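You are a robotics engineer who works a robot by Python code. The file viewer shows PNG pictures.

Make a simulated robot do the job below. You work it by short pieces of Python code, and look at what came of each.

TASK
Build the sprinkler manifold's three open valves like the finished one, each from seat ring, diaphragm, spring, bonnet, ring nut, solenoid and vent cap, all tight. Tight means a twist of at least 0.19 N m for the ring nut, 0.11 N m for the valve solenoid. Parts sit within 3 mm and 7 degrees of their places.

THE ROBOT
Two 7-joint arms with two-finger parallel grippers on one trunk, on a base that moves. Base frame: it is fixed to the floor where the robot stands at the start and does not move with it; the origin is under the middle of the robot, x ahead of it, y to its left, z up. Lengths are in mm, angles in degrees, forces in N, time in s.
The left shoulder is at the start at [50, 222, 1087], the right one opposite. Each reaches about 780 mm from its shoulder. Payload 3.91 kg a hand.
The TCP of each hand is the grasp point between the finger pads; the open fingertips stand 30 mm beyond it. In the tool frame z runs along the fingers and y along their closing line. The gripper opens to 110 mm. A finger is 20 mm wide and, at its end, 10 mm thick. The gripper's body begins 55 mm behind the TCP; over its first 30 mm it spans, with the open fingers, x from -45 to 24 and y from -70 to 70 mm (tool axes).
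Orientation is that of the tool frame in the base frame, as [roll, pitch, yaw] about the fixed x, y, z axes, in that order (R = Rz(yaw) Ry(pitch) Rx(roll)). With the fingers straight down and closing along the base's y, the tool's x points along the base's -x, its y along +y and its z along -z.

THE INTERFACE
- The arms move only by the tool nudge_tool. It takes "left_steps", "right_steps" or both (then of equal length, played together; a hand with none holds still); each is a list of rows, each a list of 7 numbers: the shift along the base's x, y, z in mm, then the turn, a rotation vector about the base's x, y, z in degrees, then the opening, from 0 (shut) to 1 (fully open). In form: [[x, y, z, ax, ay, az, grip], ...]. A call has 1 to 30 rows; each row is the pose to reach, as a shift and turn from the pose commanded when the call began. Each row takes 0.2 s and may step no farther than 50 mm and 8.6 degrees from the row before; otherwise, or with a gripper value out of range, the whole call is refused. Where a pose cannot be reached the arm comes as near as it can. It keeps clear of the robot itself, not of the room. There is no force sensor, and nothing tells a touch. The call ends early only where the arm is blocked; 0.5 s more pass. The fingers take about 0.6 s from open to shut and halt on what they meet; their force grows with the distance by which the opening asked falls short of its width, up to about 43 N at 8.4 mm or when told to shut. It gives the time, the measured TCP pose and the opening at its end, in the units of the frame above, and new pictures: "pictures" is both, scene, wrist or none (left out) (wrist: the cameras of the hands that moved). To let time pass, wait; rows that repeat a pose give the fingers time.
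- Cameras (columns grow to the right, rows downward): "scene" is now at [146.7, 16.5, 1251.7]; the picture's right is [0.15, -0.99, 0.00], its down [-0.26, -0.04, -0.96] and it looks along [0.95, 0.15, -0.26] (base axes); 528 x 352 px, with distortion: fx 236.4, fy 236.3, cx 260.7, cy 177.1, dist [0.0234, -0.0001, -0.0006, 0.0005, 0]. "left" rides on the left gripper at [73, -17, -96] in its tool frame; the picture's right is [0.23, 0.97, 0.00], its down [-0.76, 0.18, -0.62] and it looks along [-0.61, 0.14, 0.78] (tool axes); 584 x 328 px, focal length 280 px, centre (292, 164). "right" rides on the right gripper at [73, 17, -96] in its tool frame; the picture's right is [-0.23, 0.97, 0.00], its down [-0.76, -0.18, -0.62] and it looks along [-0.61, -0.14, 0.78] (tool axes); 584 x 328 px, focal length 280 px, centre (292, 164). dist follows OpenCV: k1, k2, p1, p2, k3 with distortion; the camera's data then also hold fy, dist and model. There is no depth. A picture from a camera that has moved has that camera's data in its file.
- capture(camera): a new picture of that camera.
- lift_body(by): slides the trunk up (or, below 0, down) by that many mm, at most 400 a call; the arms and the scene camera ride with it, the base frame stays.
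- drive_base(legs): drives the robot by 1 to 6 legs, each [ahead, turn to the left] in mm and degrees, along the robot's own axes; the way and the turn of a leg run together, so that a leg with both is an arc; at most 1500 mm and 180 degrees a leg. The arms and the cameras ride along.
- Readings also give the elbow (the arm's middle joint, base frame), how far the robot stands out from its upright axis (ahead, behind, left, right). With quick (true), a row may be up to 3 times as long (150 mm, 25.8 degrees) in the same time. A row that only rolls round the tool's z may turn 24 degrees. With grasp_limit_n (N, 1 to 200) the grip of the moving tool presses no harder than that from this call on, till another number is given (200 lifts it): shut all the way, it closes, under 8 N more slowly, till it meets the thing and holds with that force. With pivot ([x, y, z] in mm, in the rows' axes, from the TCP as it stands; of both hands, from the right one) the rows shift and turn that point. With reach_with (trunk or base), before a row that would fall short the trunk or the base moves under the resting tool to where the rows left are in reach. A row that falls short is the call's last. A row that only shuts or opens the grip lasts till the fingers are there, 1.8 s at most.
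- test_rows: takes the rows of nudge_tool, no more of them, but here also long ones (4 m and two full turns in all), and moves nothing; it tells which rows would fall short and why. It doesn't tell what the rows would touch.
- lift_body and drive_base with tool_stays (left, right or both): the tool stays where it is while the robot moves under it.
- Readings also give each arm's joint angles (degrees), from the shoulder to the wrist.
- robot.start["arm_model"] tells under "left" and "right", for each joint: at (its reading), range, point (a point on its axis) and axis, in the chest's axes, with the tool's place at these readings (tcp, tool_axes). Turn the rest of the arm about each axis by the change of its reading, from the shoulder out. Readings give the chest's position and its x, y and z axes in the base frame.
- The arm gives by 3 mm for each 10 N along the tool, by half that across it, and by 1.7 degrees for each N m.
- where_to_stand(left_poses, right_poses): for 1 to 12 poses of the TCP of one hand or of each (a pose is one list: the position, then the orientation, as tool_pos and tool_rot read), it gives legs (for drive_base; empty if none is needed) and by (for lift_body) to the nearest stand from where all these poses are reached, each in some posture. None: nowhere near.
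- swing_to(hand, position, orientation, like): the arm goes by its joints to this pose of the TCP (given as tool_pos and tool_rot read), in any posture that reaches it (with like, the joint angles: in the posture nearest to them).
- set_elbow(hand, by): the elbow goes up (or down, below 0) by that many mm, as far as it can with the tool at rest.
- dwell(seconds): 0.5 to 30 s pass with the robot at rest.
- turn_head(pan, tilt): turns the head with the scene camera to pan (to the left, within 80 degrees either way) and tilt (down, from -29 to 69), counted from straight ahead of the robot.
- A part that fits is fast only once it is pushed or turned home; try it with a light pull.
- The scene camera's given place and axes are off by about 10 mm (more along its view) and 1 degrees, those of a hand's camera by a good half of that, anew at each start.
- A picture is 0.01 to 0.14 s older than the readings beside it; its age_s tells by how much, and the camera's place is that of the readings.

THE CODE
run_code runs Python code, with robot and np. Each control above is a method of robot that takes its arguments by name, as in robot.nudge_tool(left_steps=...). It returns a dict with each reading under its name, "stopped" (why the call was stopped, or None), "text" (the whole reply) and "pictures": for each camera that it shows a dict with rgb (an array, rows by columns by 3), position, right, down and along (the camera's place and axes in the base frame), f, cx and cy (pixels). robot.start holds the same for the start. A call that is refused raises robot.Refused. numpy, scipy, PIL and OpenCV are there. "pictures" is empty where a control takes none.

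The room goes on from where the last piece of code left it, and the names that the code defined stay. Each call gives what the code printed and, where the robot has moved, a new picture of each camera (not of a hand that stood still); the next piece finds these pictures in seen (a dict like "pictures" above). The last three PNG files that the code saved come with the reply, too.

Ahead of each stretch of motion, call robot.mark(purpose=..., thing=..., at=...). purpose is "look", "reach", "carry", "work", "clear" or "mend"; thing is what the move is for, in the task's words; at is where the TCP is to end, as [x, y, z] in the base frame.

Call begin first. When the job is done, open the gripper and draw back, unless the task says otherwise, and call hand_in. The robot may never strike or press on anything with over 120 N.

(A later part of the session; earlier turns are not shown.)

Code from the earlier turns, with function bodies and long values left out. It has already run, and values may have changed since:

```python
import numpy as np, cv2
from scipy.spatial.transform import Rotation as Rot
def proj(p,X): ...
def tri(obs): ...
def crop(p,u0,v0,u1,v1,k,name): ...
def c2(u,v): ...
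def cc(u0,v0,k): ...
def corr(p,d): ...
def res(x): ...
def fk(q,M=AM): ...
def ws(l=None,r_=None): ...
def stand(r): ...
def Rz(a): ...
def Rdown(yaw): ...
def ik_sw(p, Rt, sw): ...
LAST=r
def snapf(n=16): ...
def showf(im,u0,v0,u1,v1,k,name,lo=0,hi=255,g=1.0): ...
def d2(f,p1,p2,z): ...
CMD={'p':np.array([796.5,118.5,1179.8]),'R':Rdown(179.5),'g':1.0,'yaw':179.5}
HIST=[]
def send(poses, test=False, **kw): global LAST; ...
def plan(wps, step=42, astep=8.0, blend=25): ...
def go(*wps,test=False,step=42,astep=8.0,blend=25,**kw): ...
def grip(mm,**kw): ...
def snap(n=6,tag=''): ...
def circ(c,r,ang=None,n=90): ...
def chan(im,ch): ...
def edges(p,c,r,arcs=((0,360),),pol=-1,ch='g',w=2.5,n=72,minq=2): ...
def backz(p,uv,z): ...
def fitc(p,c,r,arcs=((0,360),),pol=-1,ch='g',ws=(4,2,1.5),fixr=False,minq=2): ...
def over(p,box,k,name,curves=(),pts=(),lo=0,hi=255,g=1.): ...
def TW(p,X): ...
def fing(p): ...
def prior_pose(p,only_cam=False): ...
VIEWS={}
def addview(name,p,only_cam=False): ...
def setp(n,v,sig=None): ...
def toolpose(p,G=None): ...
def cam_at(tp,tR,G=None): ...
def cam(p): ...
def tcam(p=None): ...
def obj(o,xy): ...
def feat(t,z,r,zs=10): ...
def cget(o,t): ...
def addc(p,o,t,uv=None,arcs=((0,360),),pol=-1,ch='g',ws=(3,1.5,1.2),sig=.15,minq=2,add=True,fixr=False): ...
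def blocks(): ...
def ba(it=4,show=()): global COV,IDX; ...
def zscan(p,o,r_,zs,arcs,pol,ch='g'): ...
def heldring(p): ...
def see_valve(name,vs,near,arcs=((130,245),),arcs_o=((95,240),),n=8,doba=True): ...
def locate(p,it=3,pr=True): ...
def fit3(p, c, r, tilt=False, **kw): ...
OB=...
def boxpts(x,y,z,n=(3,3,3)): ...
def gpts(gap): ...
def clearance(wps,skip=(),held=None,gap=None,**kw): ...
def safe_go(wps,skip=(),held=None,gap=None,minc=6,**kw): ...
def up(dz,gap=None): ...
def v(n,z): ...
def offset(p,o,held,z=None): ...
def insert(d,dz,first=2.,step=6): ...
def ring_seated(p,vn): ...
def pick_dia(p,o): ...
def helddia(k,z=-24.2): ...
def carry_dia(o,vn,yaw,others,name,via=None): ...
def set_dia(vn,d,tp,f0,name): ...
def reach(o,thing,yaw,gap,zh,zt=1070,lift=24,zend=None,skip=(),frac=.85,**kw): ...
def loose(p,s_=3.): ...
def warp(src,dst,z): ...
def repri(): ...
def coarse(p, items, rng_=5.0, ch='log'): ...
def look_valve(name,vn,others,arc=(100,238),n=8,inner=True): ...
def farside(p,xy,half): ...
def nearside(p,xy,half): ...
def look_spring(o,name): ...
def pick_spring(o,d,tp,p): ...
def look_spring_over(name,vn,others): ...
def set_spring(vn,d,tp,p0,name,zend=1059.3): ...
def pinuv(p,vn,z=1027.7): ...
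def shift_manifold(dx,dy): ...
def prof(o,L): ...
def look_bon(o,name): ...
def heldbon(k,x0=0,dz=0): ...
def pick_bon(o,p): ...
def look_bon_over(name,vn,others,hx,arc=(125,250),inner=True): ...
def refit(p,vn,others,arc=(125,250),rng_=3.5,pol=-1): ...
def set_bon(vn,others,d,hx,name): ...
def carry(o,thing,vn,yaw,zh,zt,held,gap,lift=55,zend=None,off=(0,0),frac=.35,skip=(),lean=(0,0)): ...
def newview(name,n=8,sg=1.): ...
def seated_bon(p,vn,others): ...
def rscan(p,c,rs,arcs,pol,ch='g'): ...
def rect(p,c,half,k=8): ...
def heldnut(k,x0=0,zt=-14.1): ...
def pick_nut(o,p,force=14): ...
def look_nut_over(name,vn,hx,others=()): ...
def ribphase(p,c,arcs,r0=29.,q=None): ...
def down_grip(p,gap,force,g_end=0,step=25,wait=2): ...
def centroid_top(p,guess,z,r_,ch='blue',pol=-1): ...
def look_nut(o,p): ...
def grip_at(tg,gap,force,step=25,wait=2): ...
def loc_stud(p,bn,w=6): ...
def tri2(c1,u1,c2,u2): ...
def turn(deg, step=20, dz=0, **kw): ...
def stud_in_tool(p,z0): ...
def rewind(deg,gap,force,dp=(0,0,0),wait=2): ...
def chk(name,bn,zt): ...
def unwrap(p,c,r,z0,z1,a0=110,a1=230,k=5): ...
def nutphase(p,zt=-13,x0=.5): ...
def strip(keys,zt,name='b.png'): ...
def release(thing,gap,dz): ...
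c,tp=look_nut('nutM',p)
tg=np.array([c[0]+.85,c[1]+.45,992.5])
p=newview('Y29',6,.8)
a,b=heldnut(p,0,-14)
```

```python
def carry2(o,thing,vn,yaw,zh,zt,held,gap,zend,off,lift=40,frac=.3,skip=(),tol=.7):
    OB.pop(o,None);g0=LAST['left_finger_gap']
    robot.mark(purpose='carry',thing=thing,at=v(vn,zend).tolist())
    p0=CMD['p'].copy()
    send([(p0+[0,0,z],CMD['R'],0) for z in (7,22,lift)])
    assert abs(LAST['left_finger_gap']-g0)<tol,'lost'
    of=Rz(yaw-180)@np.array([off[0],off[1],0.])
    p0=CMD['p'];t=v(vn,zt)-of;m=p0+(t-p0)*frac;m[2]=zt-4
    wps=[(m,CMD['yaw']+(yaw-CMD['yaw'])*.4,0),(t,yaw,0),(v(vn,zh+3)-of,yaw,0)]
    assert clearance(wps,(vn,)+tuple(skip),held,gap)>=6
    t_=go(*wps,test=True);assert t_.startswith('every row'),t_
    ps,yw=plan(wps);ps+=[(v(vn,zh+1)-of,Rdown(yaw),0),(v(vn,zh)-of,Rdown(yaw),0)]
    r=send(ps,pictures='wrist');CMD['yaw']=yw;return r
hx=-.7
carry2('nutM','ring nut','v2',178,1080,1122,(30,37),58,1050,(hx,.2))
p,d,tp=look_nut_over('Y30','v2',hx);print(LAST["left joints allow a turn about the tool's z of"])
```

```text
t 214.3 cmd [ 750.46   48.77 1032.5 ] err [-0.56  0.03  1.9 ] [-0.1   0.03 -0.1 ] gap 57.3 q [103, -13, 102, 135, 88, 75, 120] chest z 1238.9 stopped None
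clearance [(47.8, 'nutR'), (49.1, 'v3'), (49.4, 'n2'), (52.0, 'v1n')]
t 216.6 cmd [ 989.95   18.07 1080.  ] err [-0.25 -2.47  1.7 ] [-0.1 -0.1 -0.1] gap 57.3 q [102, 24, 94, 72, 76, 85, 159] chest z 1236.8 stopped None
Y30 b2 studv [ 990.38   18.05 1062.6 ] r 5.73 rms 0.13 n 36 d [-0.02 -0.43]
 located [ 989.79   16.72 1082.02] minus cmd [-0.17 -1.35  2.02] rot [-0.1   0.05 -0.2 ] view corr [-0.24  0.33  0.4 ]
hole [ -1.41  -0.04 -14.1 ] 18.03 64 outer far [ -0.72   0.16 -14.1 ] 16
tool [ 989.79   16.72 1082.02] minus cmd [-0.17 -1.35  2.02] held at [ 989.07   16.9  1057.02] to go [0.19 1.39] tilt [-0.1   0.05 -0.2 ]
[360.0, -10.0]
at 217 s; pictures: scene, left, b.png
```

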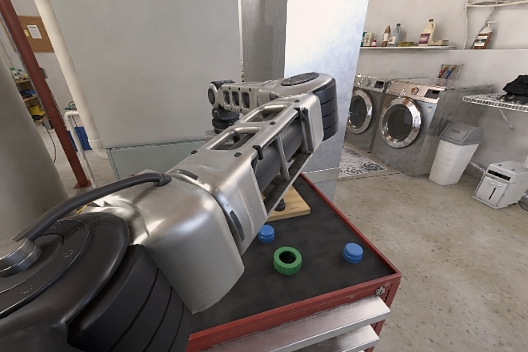

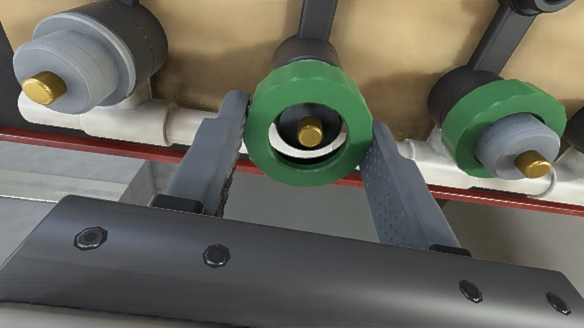

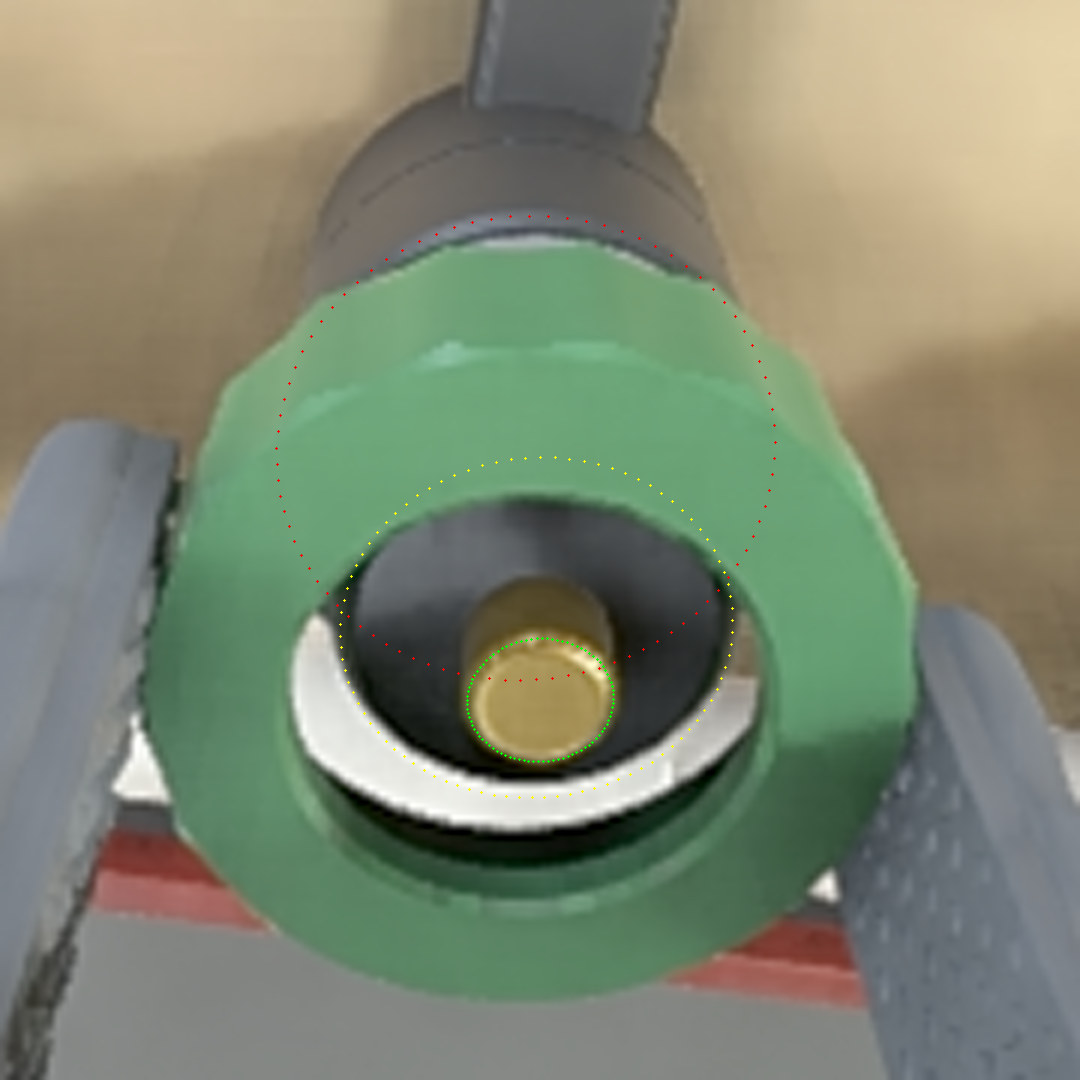

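```python
r=insert((.8,1.1),-27.5,first=2,step=6.5)
p=chk('Y31','b2',-14.5);offset(p,'v2',[hx,.2,-25])
```

```text
t 218.0 cmd [ 990.75   19.17 1052.5 ] err [ 1.35 -0.77  4.  ] [-0.1  0.  -0.2] gap 57.3 q [100, 25, 97, 72, 78, 83, 158] chest z 1238.2 stopped None
Y31 rib phase 5.7 amp 0.63 bottom -39.8
Y31 b2 studv [ 991.01   18.47 1062.6 ] r 5.73 rms 0.08 n 36 d [ 0.61 -0.01]
 located [ 991.5    18.32 1055.88] minus cmd [ 0.75 -0.85  3.38] rot [-0.15  0.04 -0.25] view corr [-0.21  0.12 -0.45]
[360.0, -10.0]
tool [ 991.5    18.32 1055.88] minus cmd [ 0.75 -0.85  3.38] held at [ 990.79   18.48 1030.88] to go [-1.53 -0.19] tilt [-0.15  0.04 -0.25]
at 218 s; pictures: scene, left, a.png
```

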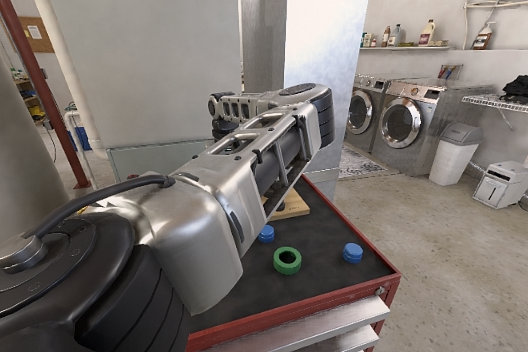

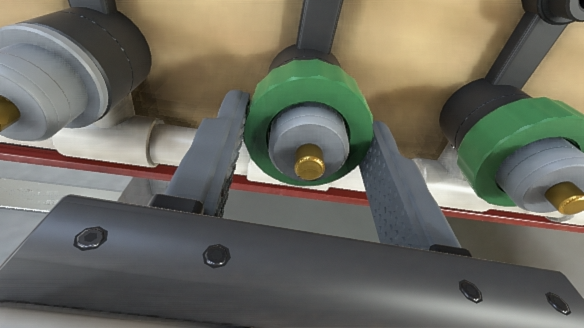

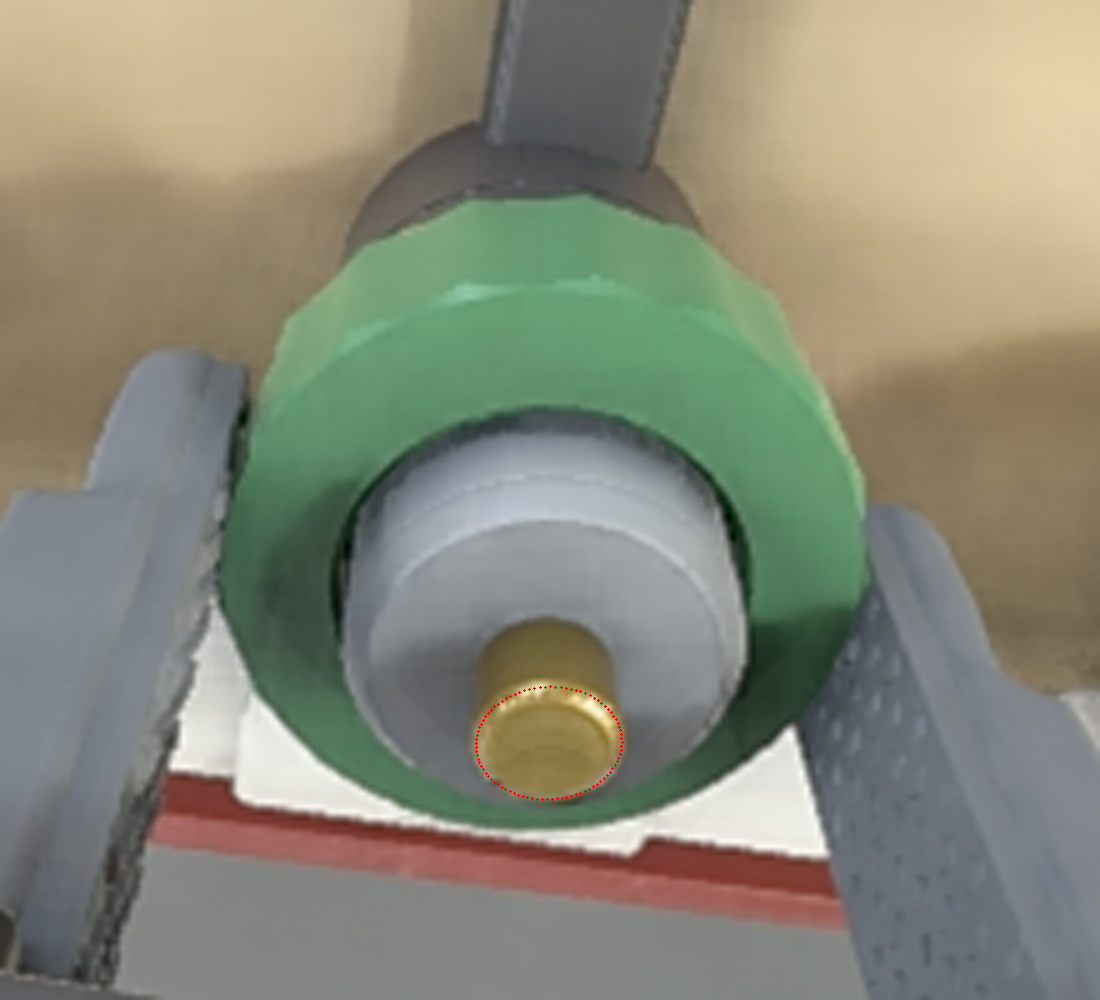

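```python
def nutxy(p,zt):
    q=tcam(p);b=fitc(q,[0,.2,zt],17.75,arcs=((150,240),),pol=1,ws=(5,2,1.3),ch='green',fixr=True)
    return b['c']
print(nutxy(VIEWS['Y29'],-14.3),nutxy(VIEWS['Y30'],-14.3),nutxy(VIEWS['Y31'],-14.3),nutxy(VIEWS['Y9'],-15.8),nutxy(VIEWS['Y12'],-15.8))
print([fitc(tcam(VIEWS[k]),[0,.2,-14.3],28.8,arcs=((-25,55),),ws=(3,1.5),ch='green',fixr=True)['c'] for k in('Y29','Y30','Y31')])
def turn2(deg,axis,off=(0,0),dz=0,step=23,**kw):
    n=int(np.ceil(abs(deg)/step));y0=CMD['yaw'];p0=CMD['p'].copy();ps=[]
    e0=p0[:2]-(np.array(axis[:2])-(Rz(y0-180)@np.r_[off,0])[:2])
    for i in range(n):
        y=y0-deg*(i+1)/n;xy=np.array(axis[:2])-(Rz(y-180)@np.r_[off,0])[:2]+e0*max(0,1-(i+1)/2)
        ps.append((np.r_[xy,p0[2]+dz*(i+1)/n],Rdown(y),CMD['g']))
    if kw.pop('test',False): return send(ps,test=True)['text']
    try: r=send(ps,**kw)
    finally: CMD['yaw']=y0-deg
    print('allow',LAST["left joints allow a turn about the tool's z of"]);return r
print(turn2(365,(989.2,18.6),(-1.2,.2),dz=-1,test=True))
```

```text
[ -1.32   0.24 -14.3 ] [ -1.36   0.06 -14.3 ] [ -1.92   0.06 -14.3 ] [  0.14  -0.19 -15.8 ] [ -0.18  -0.07 -15.8 ]
[array([ -0.35,   0.38, -14.3 ]), array([ -0.53,   0.21, -14.3 ]), array([ -0.29,  -1.47, -14.3 ])]
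left hand would fall short: row 8, 9, 10, 11, 12, 13, 14, 15 (row 8: joint 7 at its end (1 is at the shoulder); short by 0.0 mm and 162.0 degrees; another posture of the arm reaches the last pose; with reach_with the robot looks for a place from which the rows are in reach)
at 218 s; pictures: scene
```

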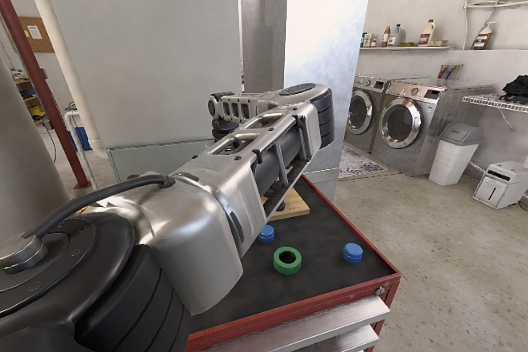

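```python
def turn2(deg,axis,off=(0,0),dz=0,step=23,test=False,grips=None,**kw):
    global LAST
    n=int(np.ceil(abs(deg)/step));y0=CMD['yaw'];p0=CMD['p'].copy();rows=[]
    e0=p0[:2]-(np.array(axis[:2])-(Rz(y0-180)@np.r_[off,0])[:2])
    for i in range(n):
        y=y0-deg*(i+1)/n;xy=np.array(axis[:2])-(Rz(y-180)@np.r_[off,0])[:2]+e0*max(0,1-(i+1)/2)
        P_=np.r_[xy,p0[2]+dz*(i+1)/n];rows.append([*map(float,np.round(P_-p0,3)),0.,0.,float(round(y-y0,3)),float(CMD['g'])])
    if test: return robot.test_rows(left_steps=rows)['text']
    r=robot.nudge_tool(left_steps=rows,**kw);LAST=r
    CMD['p'],CMD['R'],CMD['yaw']=P_,Rdown(y),y
    Rm=Rot.from_euler('xyz',r['left_tool_rot'],degrees=True).as_matrix()
    e=np.array(r['left_tool_pos'])-CMD['p'];er=Rot.from_matrix(Rm@CMD['R'].T).as_rotvec(degrees=True)
    HIST.append((CMD['p'].copy(),CMD['R'].copy(),e,er,r['left_finger_gap'],r['left_joint angles']))
    print('t',r['clock'],'cmd',CMD['p'],'yaw',round(y,1),'err',e,er,'gap',r['left_finger_gap'],'q',np.round(r['left_joint angles']).astype(int).tolist(),'allow',r["left joints allow a turn about the tool's z of"],'stopped',r['stopped'])
    if r['stopped'] or 'short' in r['text']:
        print(r['text']);raise RuntimeError('stopped')
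    return r
for dg in (360,368,375,382): print(dg,turn2(dg,(989.2,18.6),(-1.2,.2),dz=-1,test=True))
```

```text
360 every row is in reach
368 every row is in reach
375 every row is in reach
382 every row is in reach
at 218 s; pictures: scene
```

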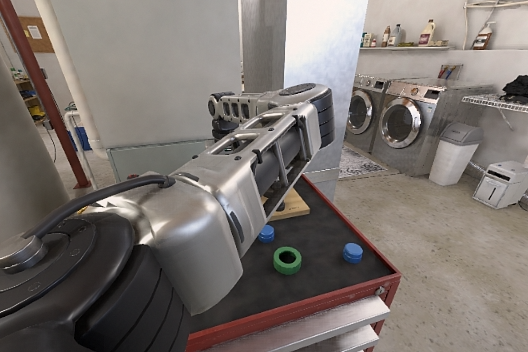

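```python
robot.mark(purpose='work',thing='ring nut',at=[989.3,18.2,1048.])
AX=(989.2,18.6)
r=turn2(370,AX,(-1.2,.2),dz=-.8,pictures='wrist')
p=chk('Y32','b2',-14.3);strip(['Y31','Y32'],-14.3);print(nutxy(p,-14.3))
```

```text
t 221.9 cmd [ 990.33   18.15 1051.7 ] yaw -192.0 err [0.77 0.05 3.5 ] [-0.1   0.02  0.1 ] gap 57.3 q [148, 46, 137, 72, -6, 54, -172] allow [10.0, -360.0] stopped None
Y32 rib phase 5.5 amp 0.51 bottom -39.8
Y32 b2 studv [ 991.41   18.75 1062.6 ] r 5.73 rms 0.07 n 36 d [1.01 0.28]
 located [ 991.31   17.99 1054.05] minus cmd [ 0.98 -0.16  2.35] rot [-0.08 -0.01  0.09] view corr [-0.38 -0.2  -0.68]
[10.0, -360.0]
[ -1.94   0.22 -14.3 ]
at 222 s; pictures: scene, left, a.png, b.png
```

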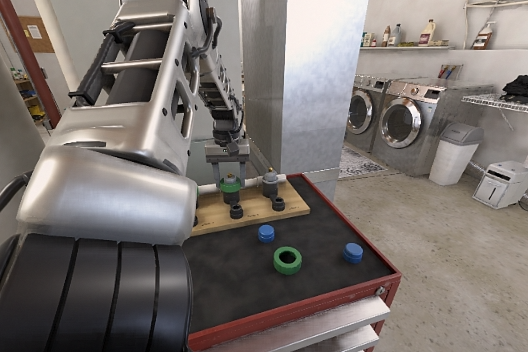

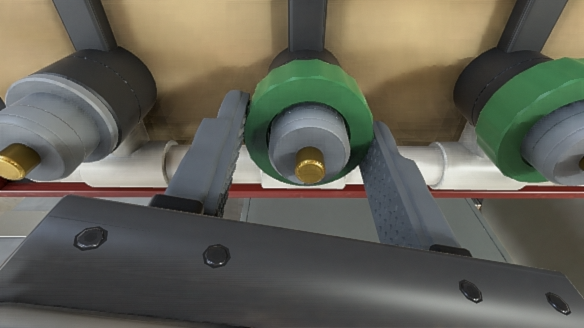

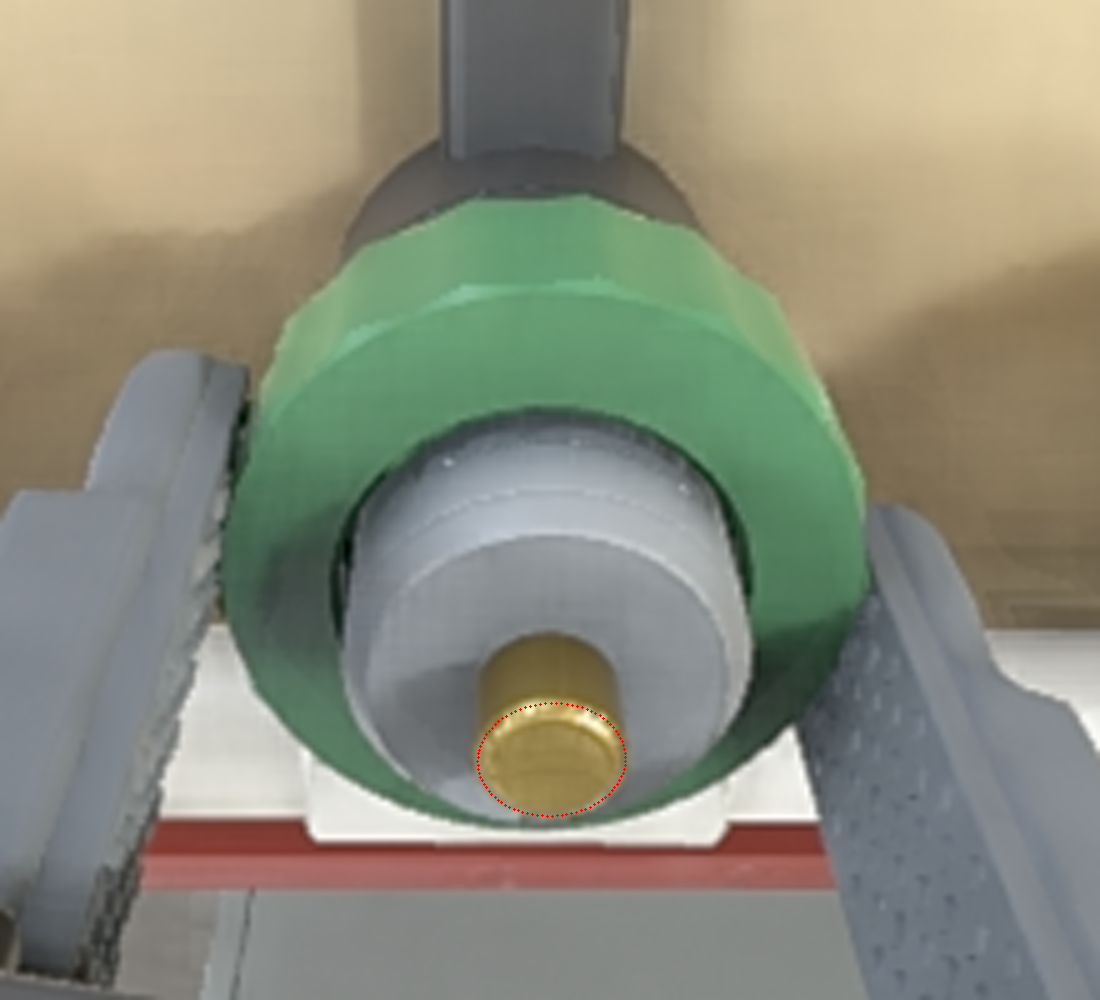

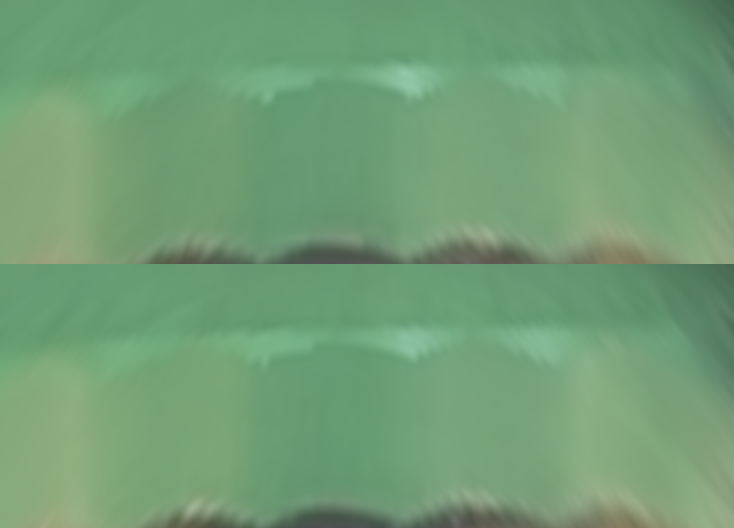

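```python
def rewind2(deg,gap,force,axis,dz=0,wait=2):
    send([(CMD['p'],CMD['R'],gap/110)],grasp_limit_n=200)
    assert LAST['left_finger_gap']>gap-4,'not open'
    t=turn2(-deg,axis,dz=dz,step=23.9,test=True);assert t.startswith('every'),t
    turn2(-deg,axis,dz=dz,step=23.9)
    return send([(CMD['p'],CMD['R'],0)]*(1+wait),grasp_limit_n=force,pictures='wrist')
print(turn2(-380,AX,test=True,step=23.9))
AX=(989.2,18.6)
r=rewind2(380,71,10,AX,dz=-.5)
p=chk('Y33','b2',-12.5);print(nutxy(p,-12.5));offset(p,'v2',[0,.2,-25])
print(turn2(375,AX,dz=-2,test=True))
```

```text
every row is in reach
t 222.6 cmd [ 990.33   18.15 1051.7 ] err [ 0.87 -0.05  1.2 ] [-0.1   0.02  0.1 ] gap 71.1 q [148, 46, 137, 72, -6, 54, -172] chest z 1237.5 stopped None
t 226.1 cmd [ 989.2   18.6 1051.2] yaw 188.0 err [ 2.7 -2.2  0.9] [ 0.09  0.11 -0.  ] gap 71.1 q [102, 25, 99, 72, 75, 80, 169] allow [360.0, 0.0] stopped None
t 227.9 cmd [ 989.2   18.6 1051.2] err [ 1.6 -0.9 -0.1] [0.18 0.13 0.1 ] gap 58.2 q [102, 25, 99, 72, 75, 80, 169] chest z 1238.3 stopped None
Y33 rib phase 5.6 amp 0.97 bottom -35.0
Y33 b2 studv [ 990.69   18.43 1062.6 ] r 5.73 rms 0.08 n 36 d [ 0.29 -0.05]
 located [ 990.89   18.38 1051.13] minus cmd [ 1.69 -0.22 -0.07] rot [0.16 0.12 0.04] view corr [ 0.05  0.21 -0.39]
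[360.0, 0.0]
[ -0.68   0.24 -12.5 ]
tool [ 990.89   18.38 1051.13] minus cmd [ 1.69 -0.22 -0.07] held at [ 990.81   18.65 1026.13] to go [-1.55 -0.35] tilt [0.16 0.12 0.04]
every row is in reach
at 228 s; pictures: scene, left, a.png
```

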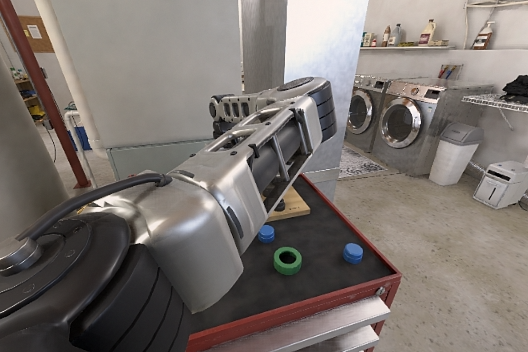

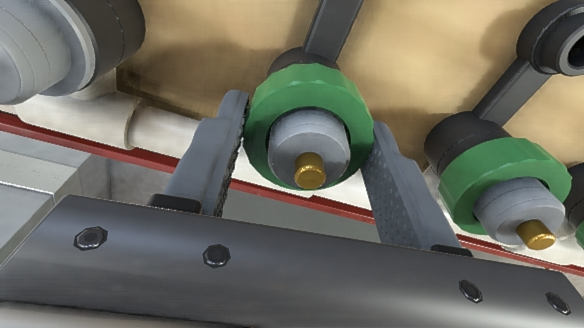

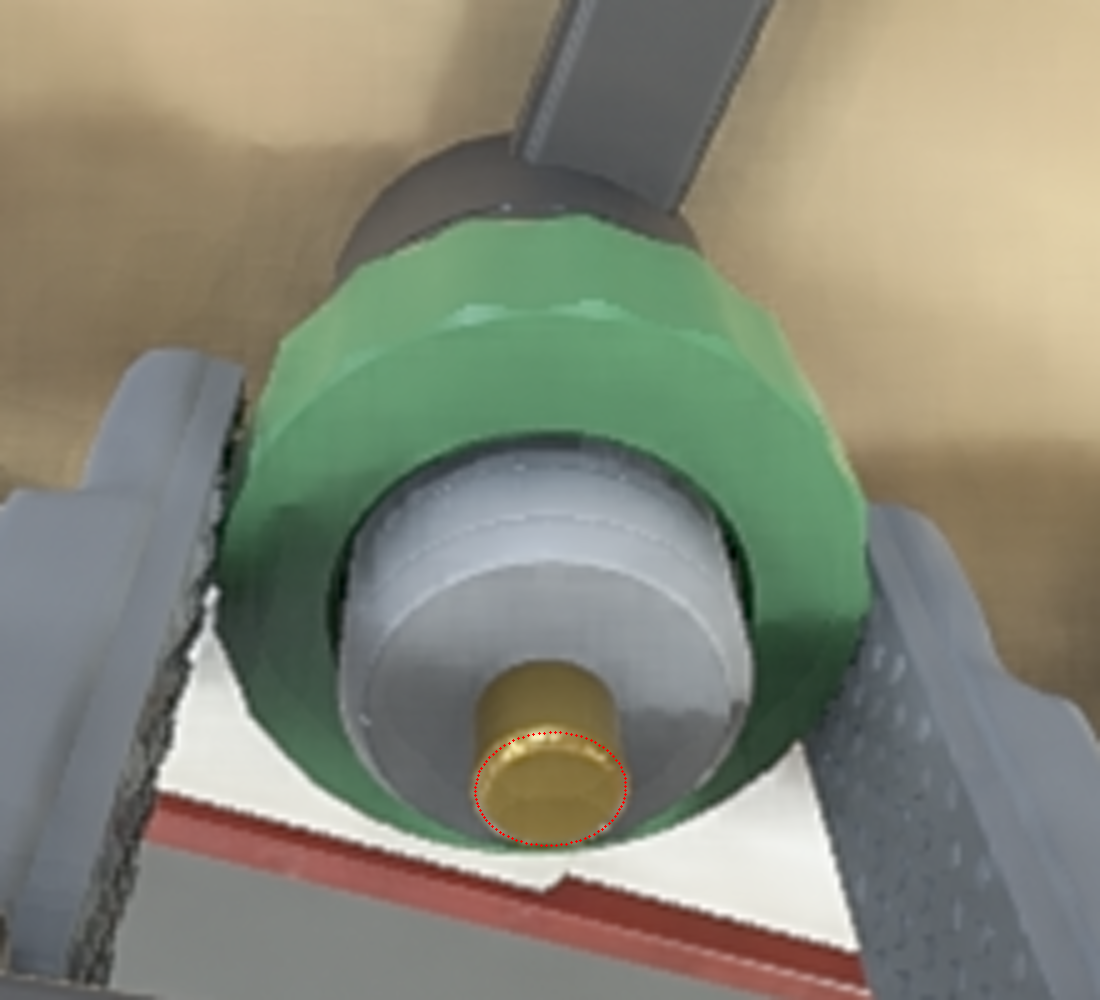

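```python
AX=(989.2,18.7)
r=turn2(376,AX,(-1.,.2),dz=-2,pictures='wrist')
p=chk('Y34','b2',-12)
r=rewind2(378,71,10,(988.7,19.2),dz=0)
p=chk('Y35','b2',-12);print(nutxy(p,-11));offset(p,'v2',[0,.2,-25]);strip(['Y33','Y34','Y35'],-12)
```

```text
t 231.7 cmd [ 990.16   18.36 1049.2 ] yaw -188.0 err [0.64 0.14 0.7 ] [ 0.07 -0.21 -0.3 ] gap 58.2 q [146, 45, 136, 72, -3, 53, -171] allow [20.0, -360.0] stopped None
Y34 rib phase 5.7 amp 0.97 bottom -34.7
Y34 b2 studv [ 991.2    18.23 1062.6 ] r 5.73 rms 0.14 n 36 d [ 0.8  -0.24]
 located [ 990.86   18.24 1049.07] minus cmd [ 0.7  -0.13 -0.13] rot [ 0.05 -0.17 -0.38] view corr [ 0.08  0.39 -0.85]
[20.0, -360.0]
t 232.3 cmd [ 990.16   18.36 1049.2 ] err [ 0.74 -1.56 -0.3 ] [-0.03 -0.2   0.  ] gap 71.1 q [146, 45, 136, 72, -3, 53, -170] chest z 1237.6 stopped None
t 236.0 cmd [ 988.7   19.2 1049.2] yaw 190.0 err [ 1.9 -1.  -0.7] [ 0.12 -0.08 -0.2 ] gap 71.1 q [101, 25, 100, 72, 76, 80, 170] allow [360.0, 0.0] stopped None
t 237.7 cmd [ 988.7   19.2 1049.2] err [ 1.9 -0.7 -0.6] [ 0.12 -0.08 -0.1 ] gap 58.5 q [101, 25, 100, 72, 76, 80, 170] chest z 1239.8 stopped None
Y35 rib phase 7.9 amp 0.92 bottom -32.5
Y35 b2 studv [ 990.62   18.82 1062.6 ] r 5.73 rms 0.08 n 36 d [0.22 0.34]
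 located [ 990.36   18.48 1048.29] minus cmd [ 1.66 -0.72 -0.91] rot [ 0.1   0.02 -0.1 ] view corr [ 0.28 -0.08 -0.55]
[360.0, 0.0]
[ -0.37   0.06 -11.  ]
tool [ 990.36   18.48 1048.29] minus cmd [ 1.66 -0.72 -0.91] held at [ 990.32   18.72 1023.29] to go [-1.06 -0.42] tilt [ 0.1   0.02 -0.1 ]
at 238 s; pictures: scene, left, a.png, b.png
```

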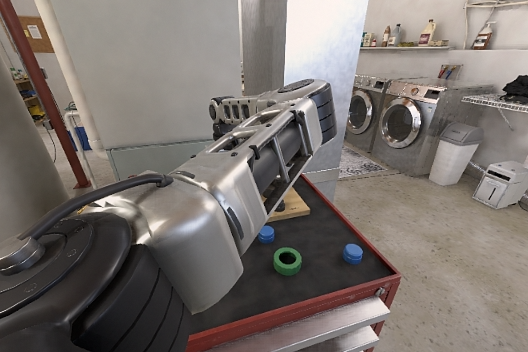

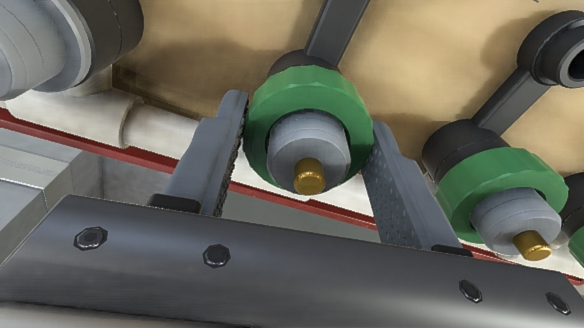

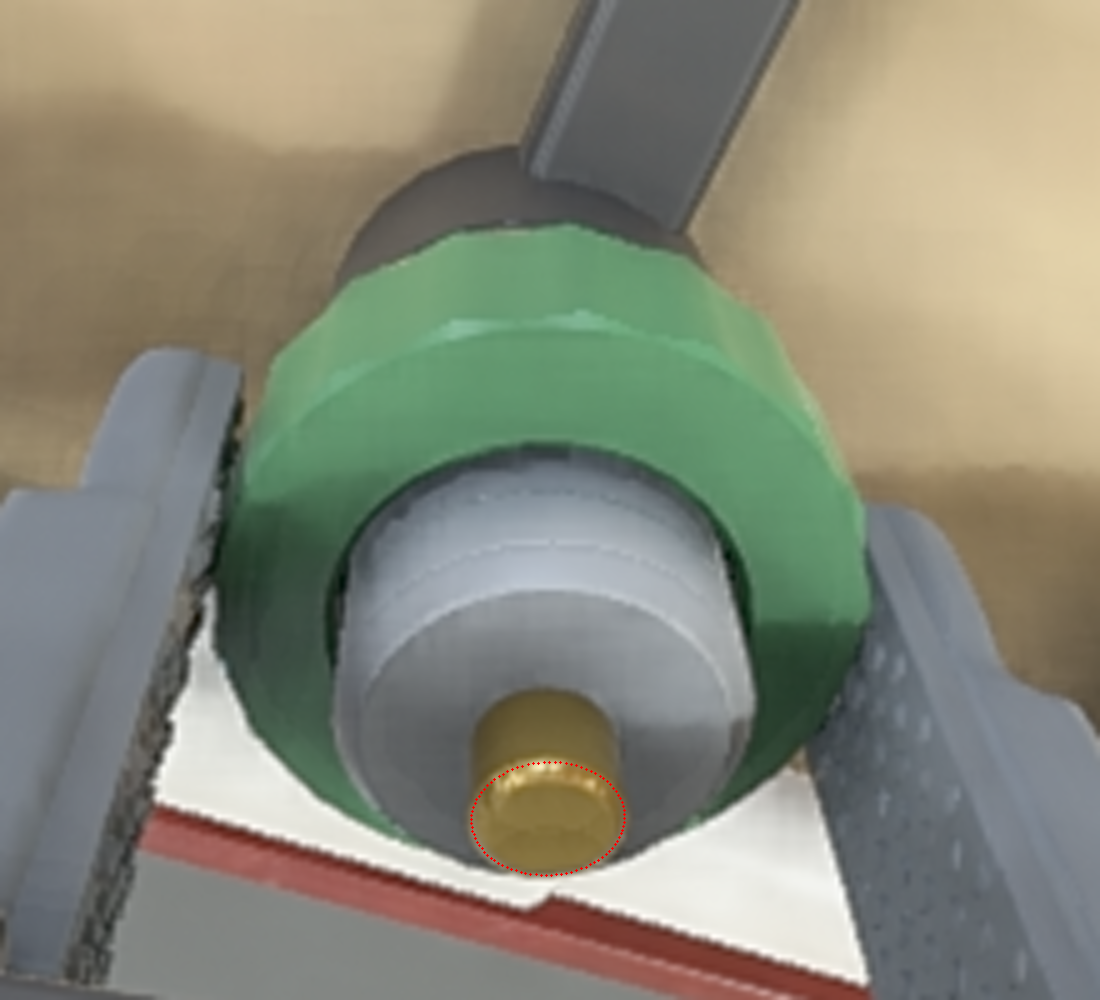

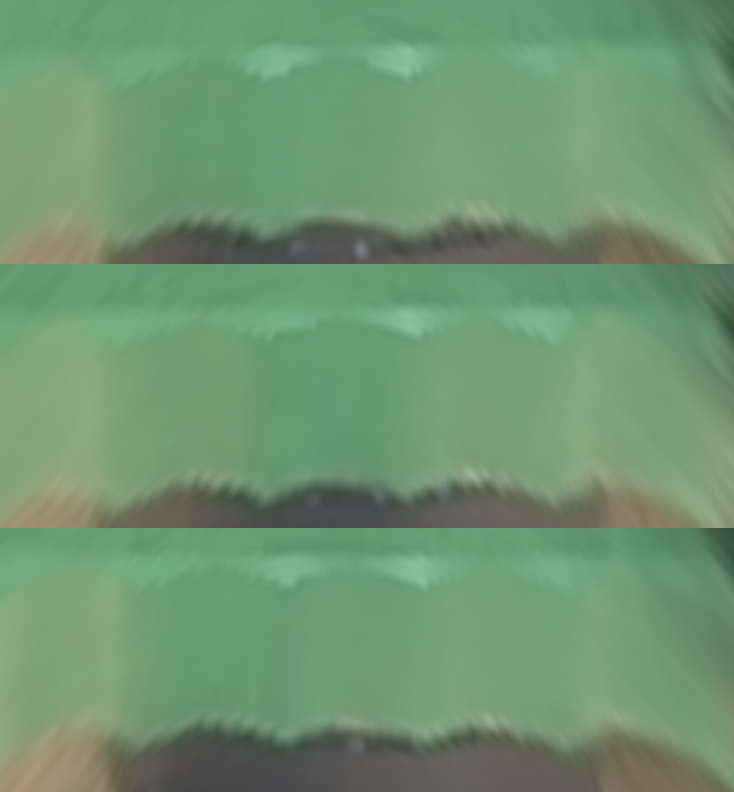

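```python
AX=(989.0,18.8)
r=turn2(348,AX,(-.8,.2),dz=-1.8,pictures='wrist')
p=chk('Y36','b2',-11.5);strip(['Y35','Y36'],-11.5)
```

```text
t 241.8 cmd [ 989.82   18.91 1047.4 ] yaw -158.0 err [ 0.98 -0.91  0.1 ] [-0.02 -0.22 -0.1 ] gap 57.8 q [140, 41, 132, 72, 10, 54, -148] allow [50.0, -350.0] stopped None
Y36 rib phase 1.7 amp 1.01 bottom -34.3
Y36 b2 studv [ 990.64   18.83 1062.6 ] r 5.73 rms 0.11 n 36 d [0.24 0.36]
 located [ 990.9    18.85 1046.8 ] minus cmd [ 1.09 -0.06 -0.6 ] rot [ 0.04 -0.18 -0.14] view corr [ 0.32  0.12 -0.71]
[50.0, -350.0]
at 242 s; pictures: scene, left, a.png, b.png
```

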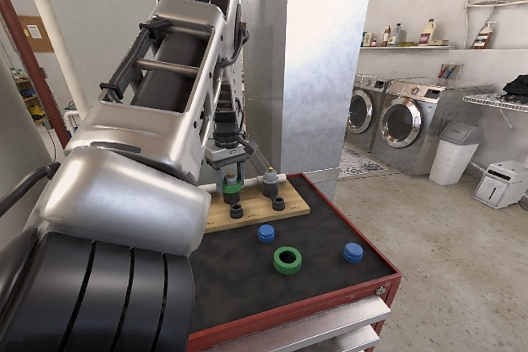

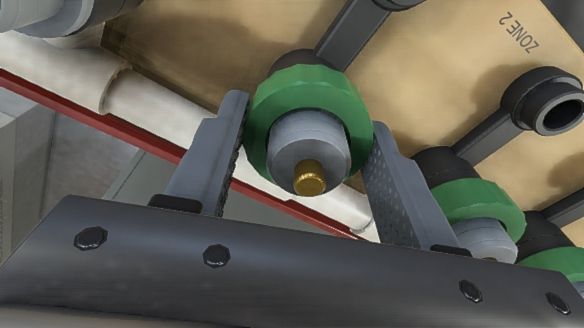

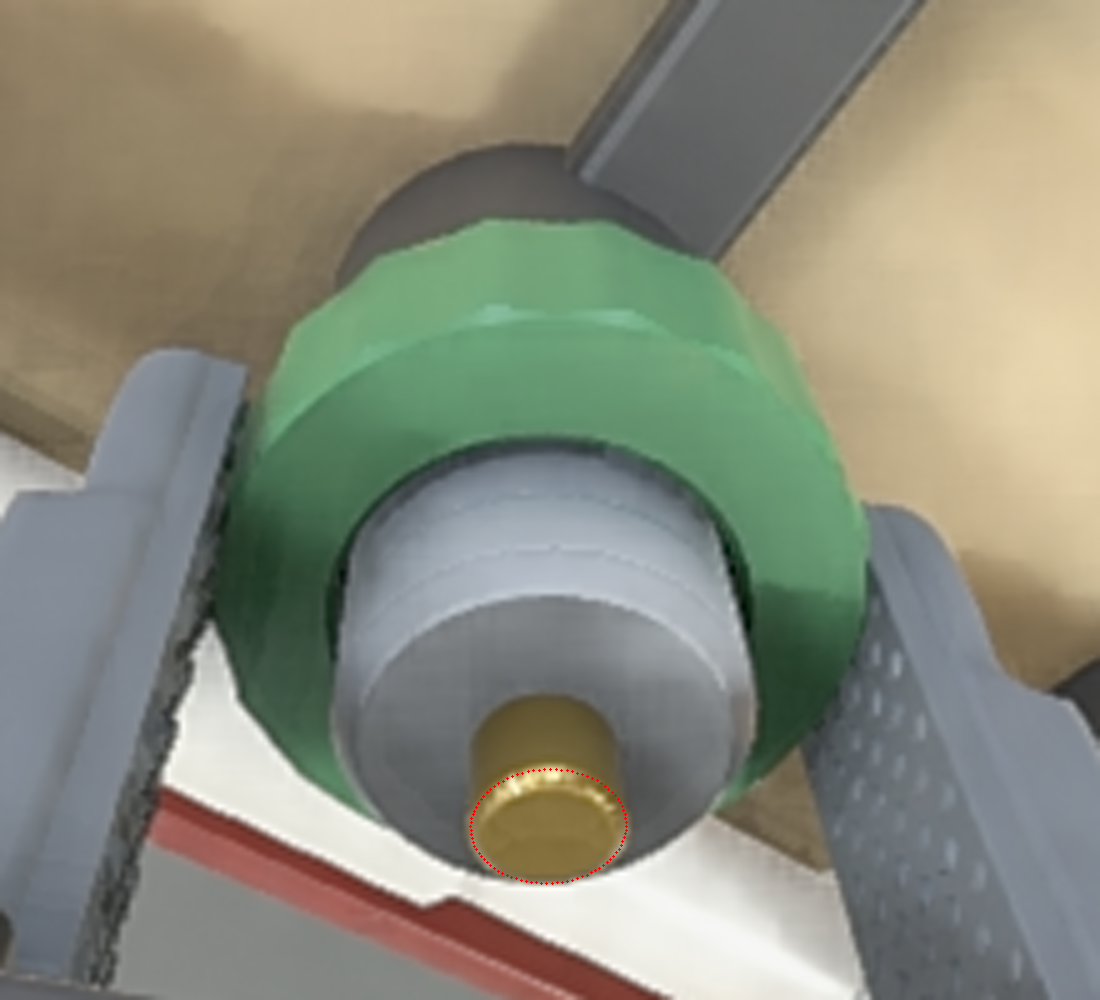

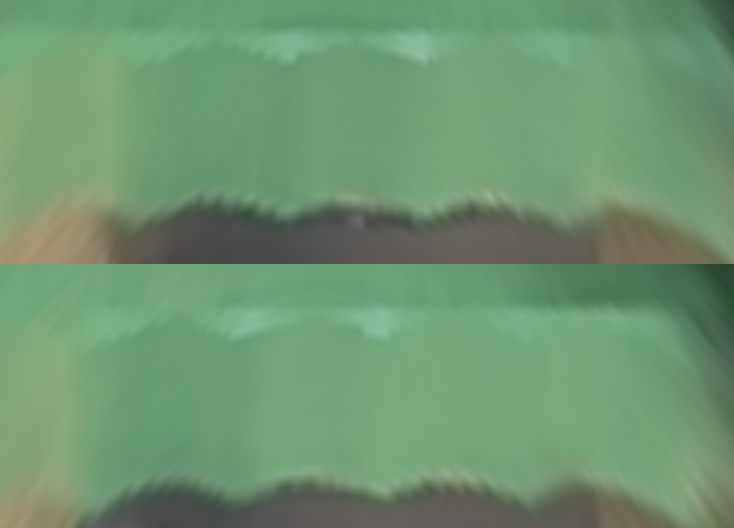

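```python
r=send([(CMD['p'],CMD['R'],0)],grasp_limit_n=20)
r=turn2(8,AX,(-.8,.2),step=4,pictures='wrist')
p=chk('Y37','b2',-11.5);strip(['Y36','Y37'],-11.5)
```

```text
t 242.4 cmd [ 989.82   18.91 1047.4 ] err [ 0.98 -0.91  0.1 ] [-0.02 -0.22 -0.1 ] gap 57.2 q [140, 41, 132, 73, 10, 53, -148] chest z 1235.4 stopped None
t 243.4 cmd [ 989.82   18.8  1047.4 ] yaw -166.0 err [-1.12 -1.1   0.8 ] [0.07 0.12 1.  ] gap 57.8 q [141, 42, 133, 73, 8, 54, -154] allow [40.0, -360.0] stopped None
Y37 rib phase 9.9 amp 0.66 bottom -29.3
Y37 b2 studv [ 989.88   17.82 1062.6 ] r 5.73 rms 0.12 n 36 d [-0.52 -0.66]
 located [ 988.88   18.04 1047.38] minus cmd [-0.94 -0.76 -0.02] rot [0.07 0.08 0.91] view corr [ 0.74  0.8  -0.25]
[40.0, -360.0]
at 243 s; pictures: scene, left, a.png, b.png
```

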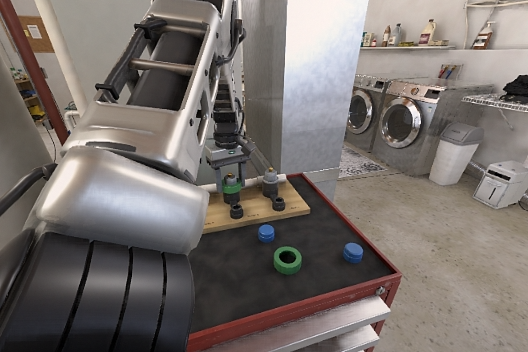

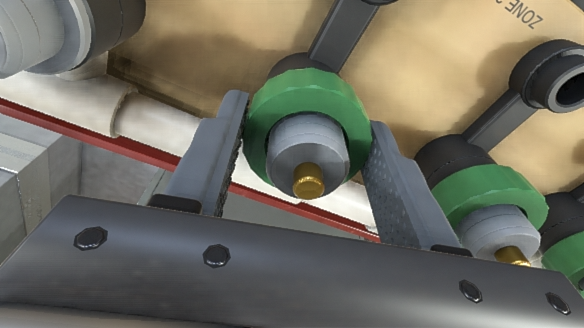

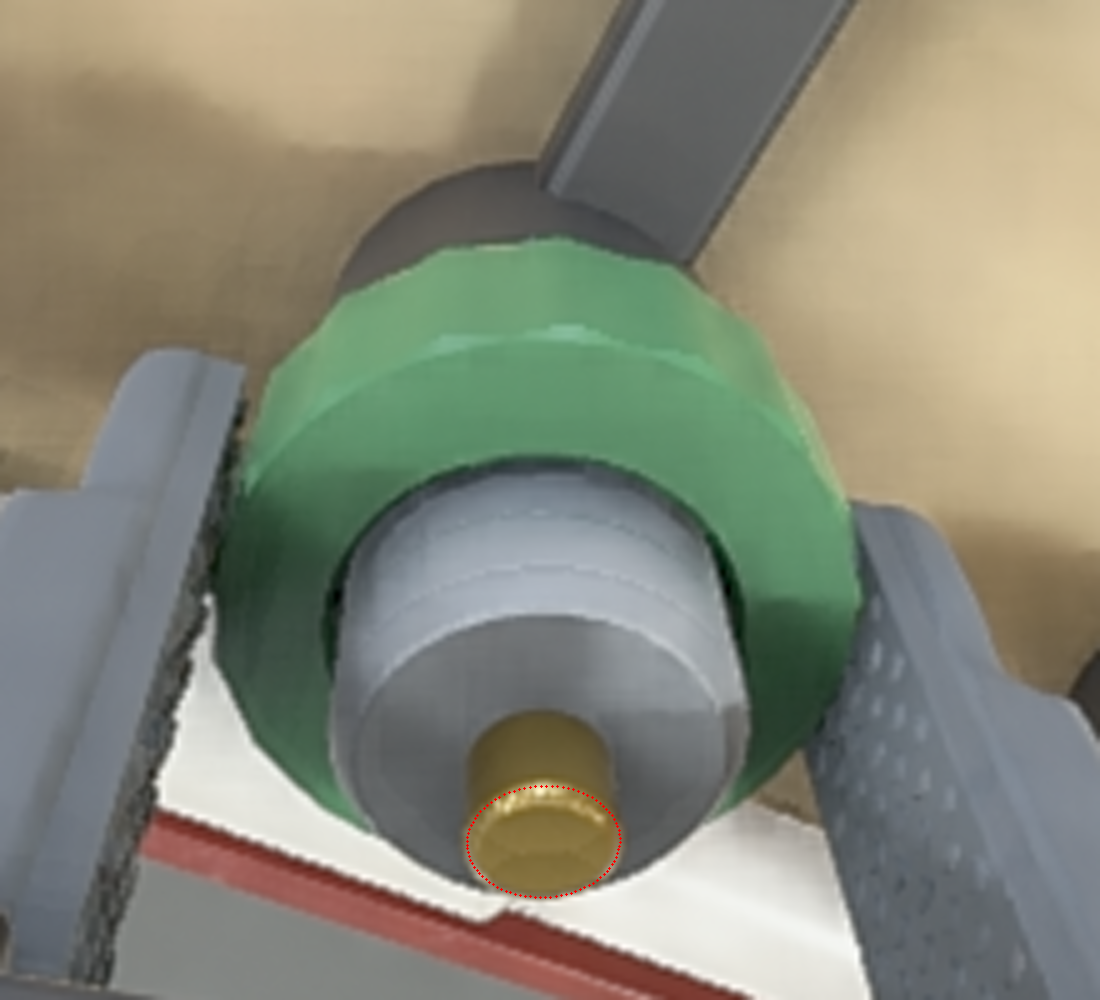

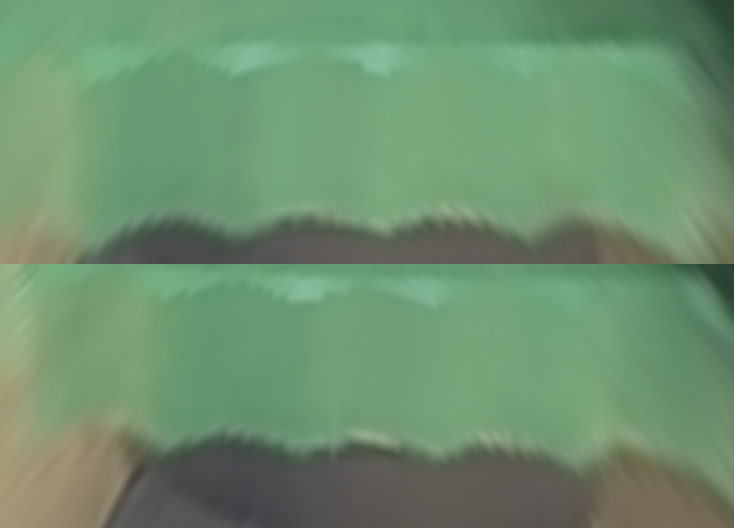

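```python
def send(poses,test=False,**kw):
    global LAST
    while poses:
        chunk,poses=poses[:30],poses[30:];rows=[];prev=np.zeros(3)
        for p,R,g in chunk:
            w=Rot.from_matrix(R@CMD['R'].T).as_rotvec(degrees=True);nw=np.linalg.norm(w)
            ax=w/nw if nw>1e-6 else np.array([0,0,1.])
            w=min((w+360*k*ax for k in(0,-1,1)),key=lambda u:np.linalg.norm(u-prev));prev=w
            rows.append([*map(float,np.round(p-CMD['p'],3)),*map(float,np.round(w,3)),float(np.clip(g,0,1))])
        if test: return robot.test_rows(left_steps=rows)
        r=robot.nudge_tool(left_steps=rows,**kw);LAST=r
        CMD['p'],CMD['R'],CMD['g']=chunk[-1][0].copy(),chunk[-1][1].copy(),chunk[-1][2]
        Rm=Rot.from_euler('xyz',r['left_tool_rot'],degrees=True).as_matrix()
        e=np.array(r['left_tool_pos'])-CMD['p'];er=Rot.from_matrix(Rm@CMD['R'].T).as_rotvec(degrees=True)
        HIST.append((CMD['p'].copy(),CMD['R'].copy(),e,er,r['left_finger_gap'],r['left_joint angles']))
        print('t',r['clock'],'cmd',CMD['p'],'err',e,er,'gap',r['left_finger_gap'],'q',np.round(r['left_joint angles']).astype(int).tolist(),'chest z',r['chest position'][2],'stopped',r['stopped'])
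        if r['stopped'] or 'short' in r['text']:
            print(r['text']);raise RuntimeError('stopped')
    return r
release('ring nut',76,60)
OB['v2'][2]=18;OB['v2n']=[OB['v2'][0],OB['v2'][1],30,1036]
r=reach('nutR','ring nut',15,82,1022,zt=1100,lift=62,zend=992,skip=('v2','v2n'),frac=.6,astep=20)
p=newview('Y38',8,1.);c,tp=look_nut('nutR',p)
over(cam(p),(180,0,440,220),4,'a.png',[circ(c,17.9),circ(c,28.8)],g=.7)
```

```text
t 244.6 cmd [ 989.82   18.8  1047.4 ] err [-1.02 -1.5   0.7 ] [ 0.07  0.12 -0.  ] gap 76.0 q [141, 42, 133, 72, 8, 54, -154] chest z 1235.4 stopped None
clearance [(32.8, 'v1n'), (38.9, 'v3'), (43.8, 'v1'), (51.2, 'n2')]
Traceback (most recent call last):
  File "code52", line 8, in reach
    return safe_go([up(lift),(m,y0+(yaw-y0)*.9,gap),(t2,yaw,gap),(t,yaw,gap)],skip=(o,)+tuple(skip),**kw)
  File "code37", line 30, in safe_go
    return go(*wps,pictures='wrist',**kw)
  File "code22", line 39, in go
    r=send(ps,**kw);CMD['yaw']=yw;return r
  File "code127", line 11, in send
    r=robot.nudge_tool(left_steps=rows,**kw);LAST=r
Refused: row 2 steps farther than a row can; nothing moved
at 245 s; pictures: scene, left
```

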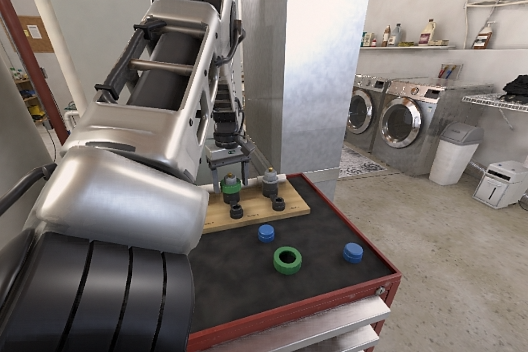

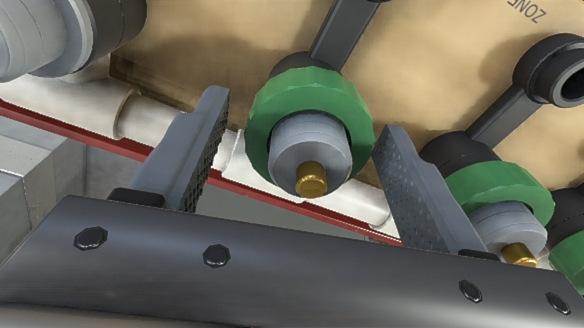

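```python
def flow(pts,yaw,gap,g_at=.5):
    # waypoints with the turn spread by path length
    P_=np.vstack([CMD['p']]+[np.array(x,float) for x in pts]);s_=np.cumsum(np.linalg.norm(np.diff(P_,axis=0),axis=1));s_=s_/s_[-1]
    y0,g0=CMD['yaw'],CMD['g']*110
    return [(P_[i+1],y0+(yaw-y0)*min(1,s_[i]/.95),g0+(gap-g0)*min(1,s_[i]/g_at)) for i in range(len(pts))]
t=np.array([*OB['nutR'][:2],1022.]);p0=CMD['p'].copy()
robot.mark(purpose='reach',thing='ring nut',at=[float(t[0]),float(t[1]),992.])
m=p0+(t-p0)*.6;m[2]=1100
wps=flow([p0+[0,0,64],m,t+[0,0,32],t],8,82)
print(wps,len(plan(wps,astep=8.4)[0]))
r=safe_go(wps,skip=('nutR','v2','v2n'),astep=8.4)
p=newview('Y38',8,1.);c,tp=look_nut('nutR',p)
over(cam(p),(180,0,440,220),4,'a.png',[circ(c,17.9),circ(c,28.8)],g=.7)
```

```text
[(array([ 989.82,   18.8 , 1111.4 ]), np.float64(-134.00914124991814), np.float64(78.09595281466054)), (array([ 841.42,  -29.86, 1100.  ]), np.float64(-55.73491832433733), 82.0), (array([ 742.49,  -62.3 , 1054.  ]), np.float64(1.1624653618011678), 82.0), (array([ 742.49,  -62.3 , 1022.  ]), np.float64(8.0), 82.0)] 22
clearance [(32.6, 'v1n'), (39.0, 'v3'), (43.9, 'v1'), (49.7, 'n2')]
t 249.7 cmd [ 742.49  -62.3  1022.  ] err [-0.09  1.7  -1.4 ] [ 0.23 -0.17 -0.2 ] gap 82.0 q [123, -15, 128, 122, 72, 51, -7] chest z 1235.3 stopped None
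nutR 28.7 [742.13 -62.07 979.08] 17.68346493945955 0.13729713085373607 70
tool [ 742.09  -61.24 1020.28] minus cmd [-0.39  1.07 -1.72]
at 250 s; pictures: scene, left, a.png
```

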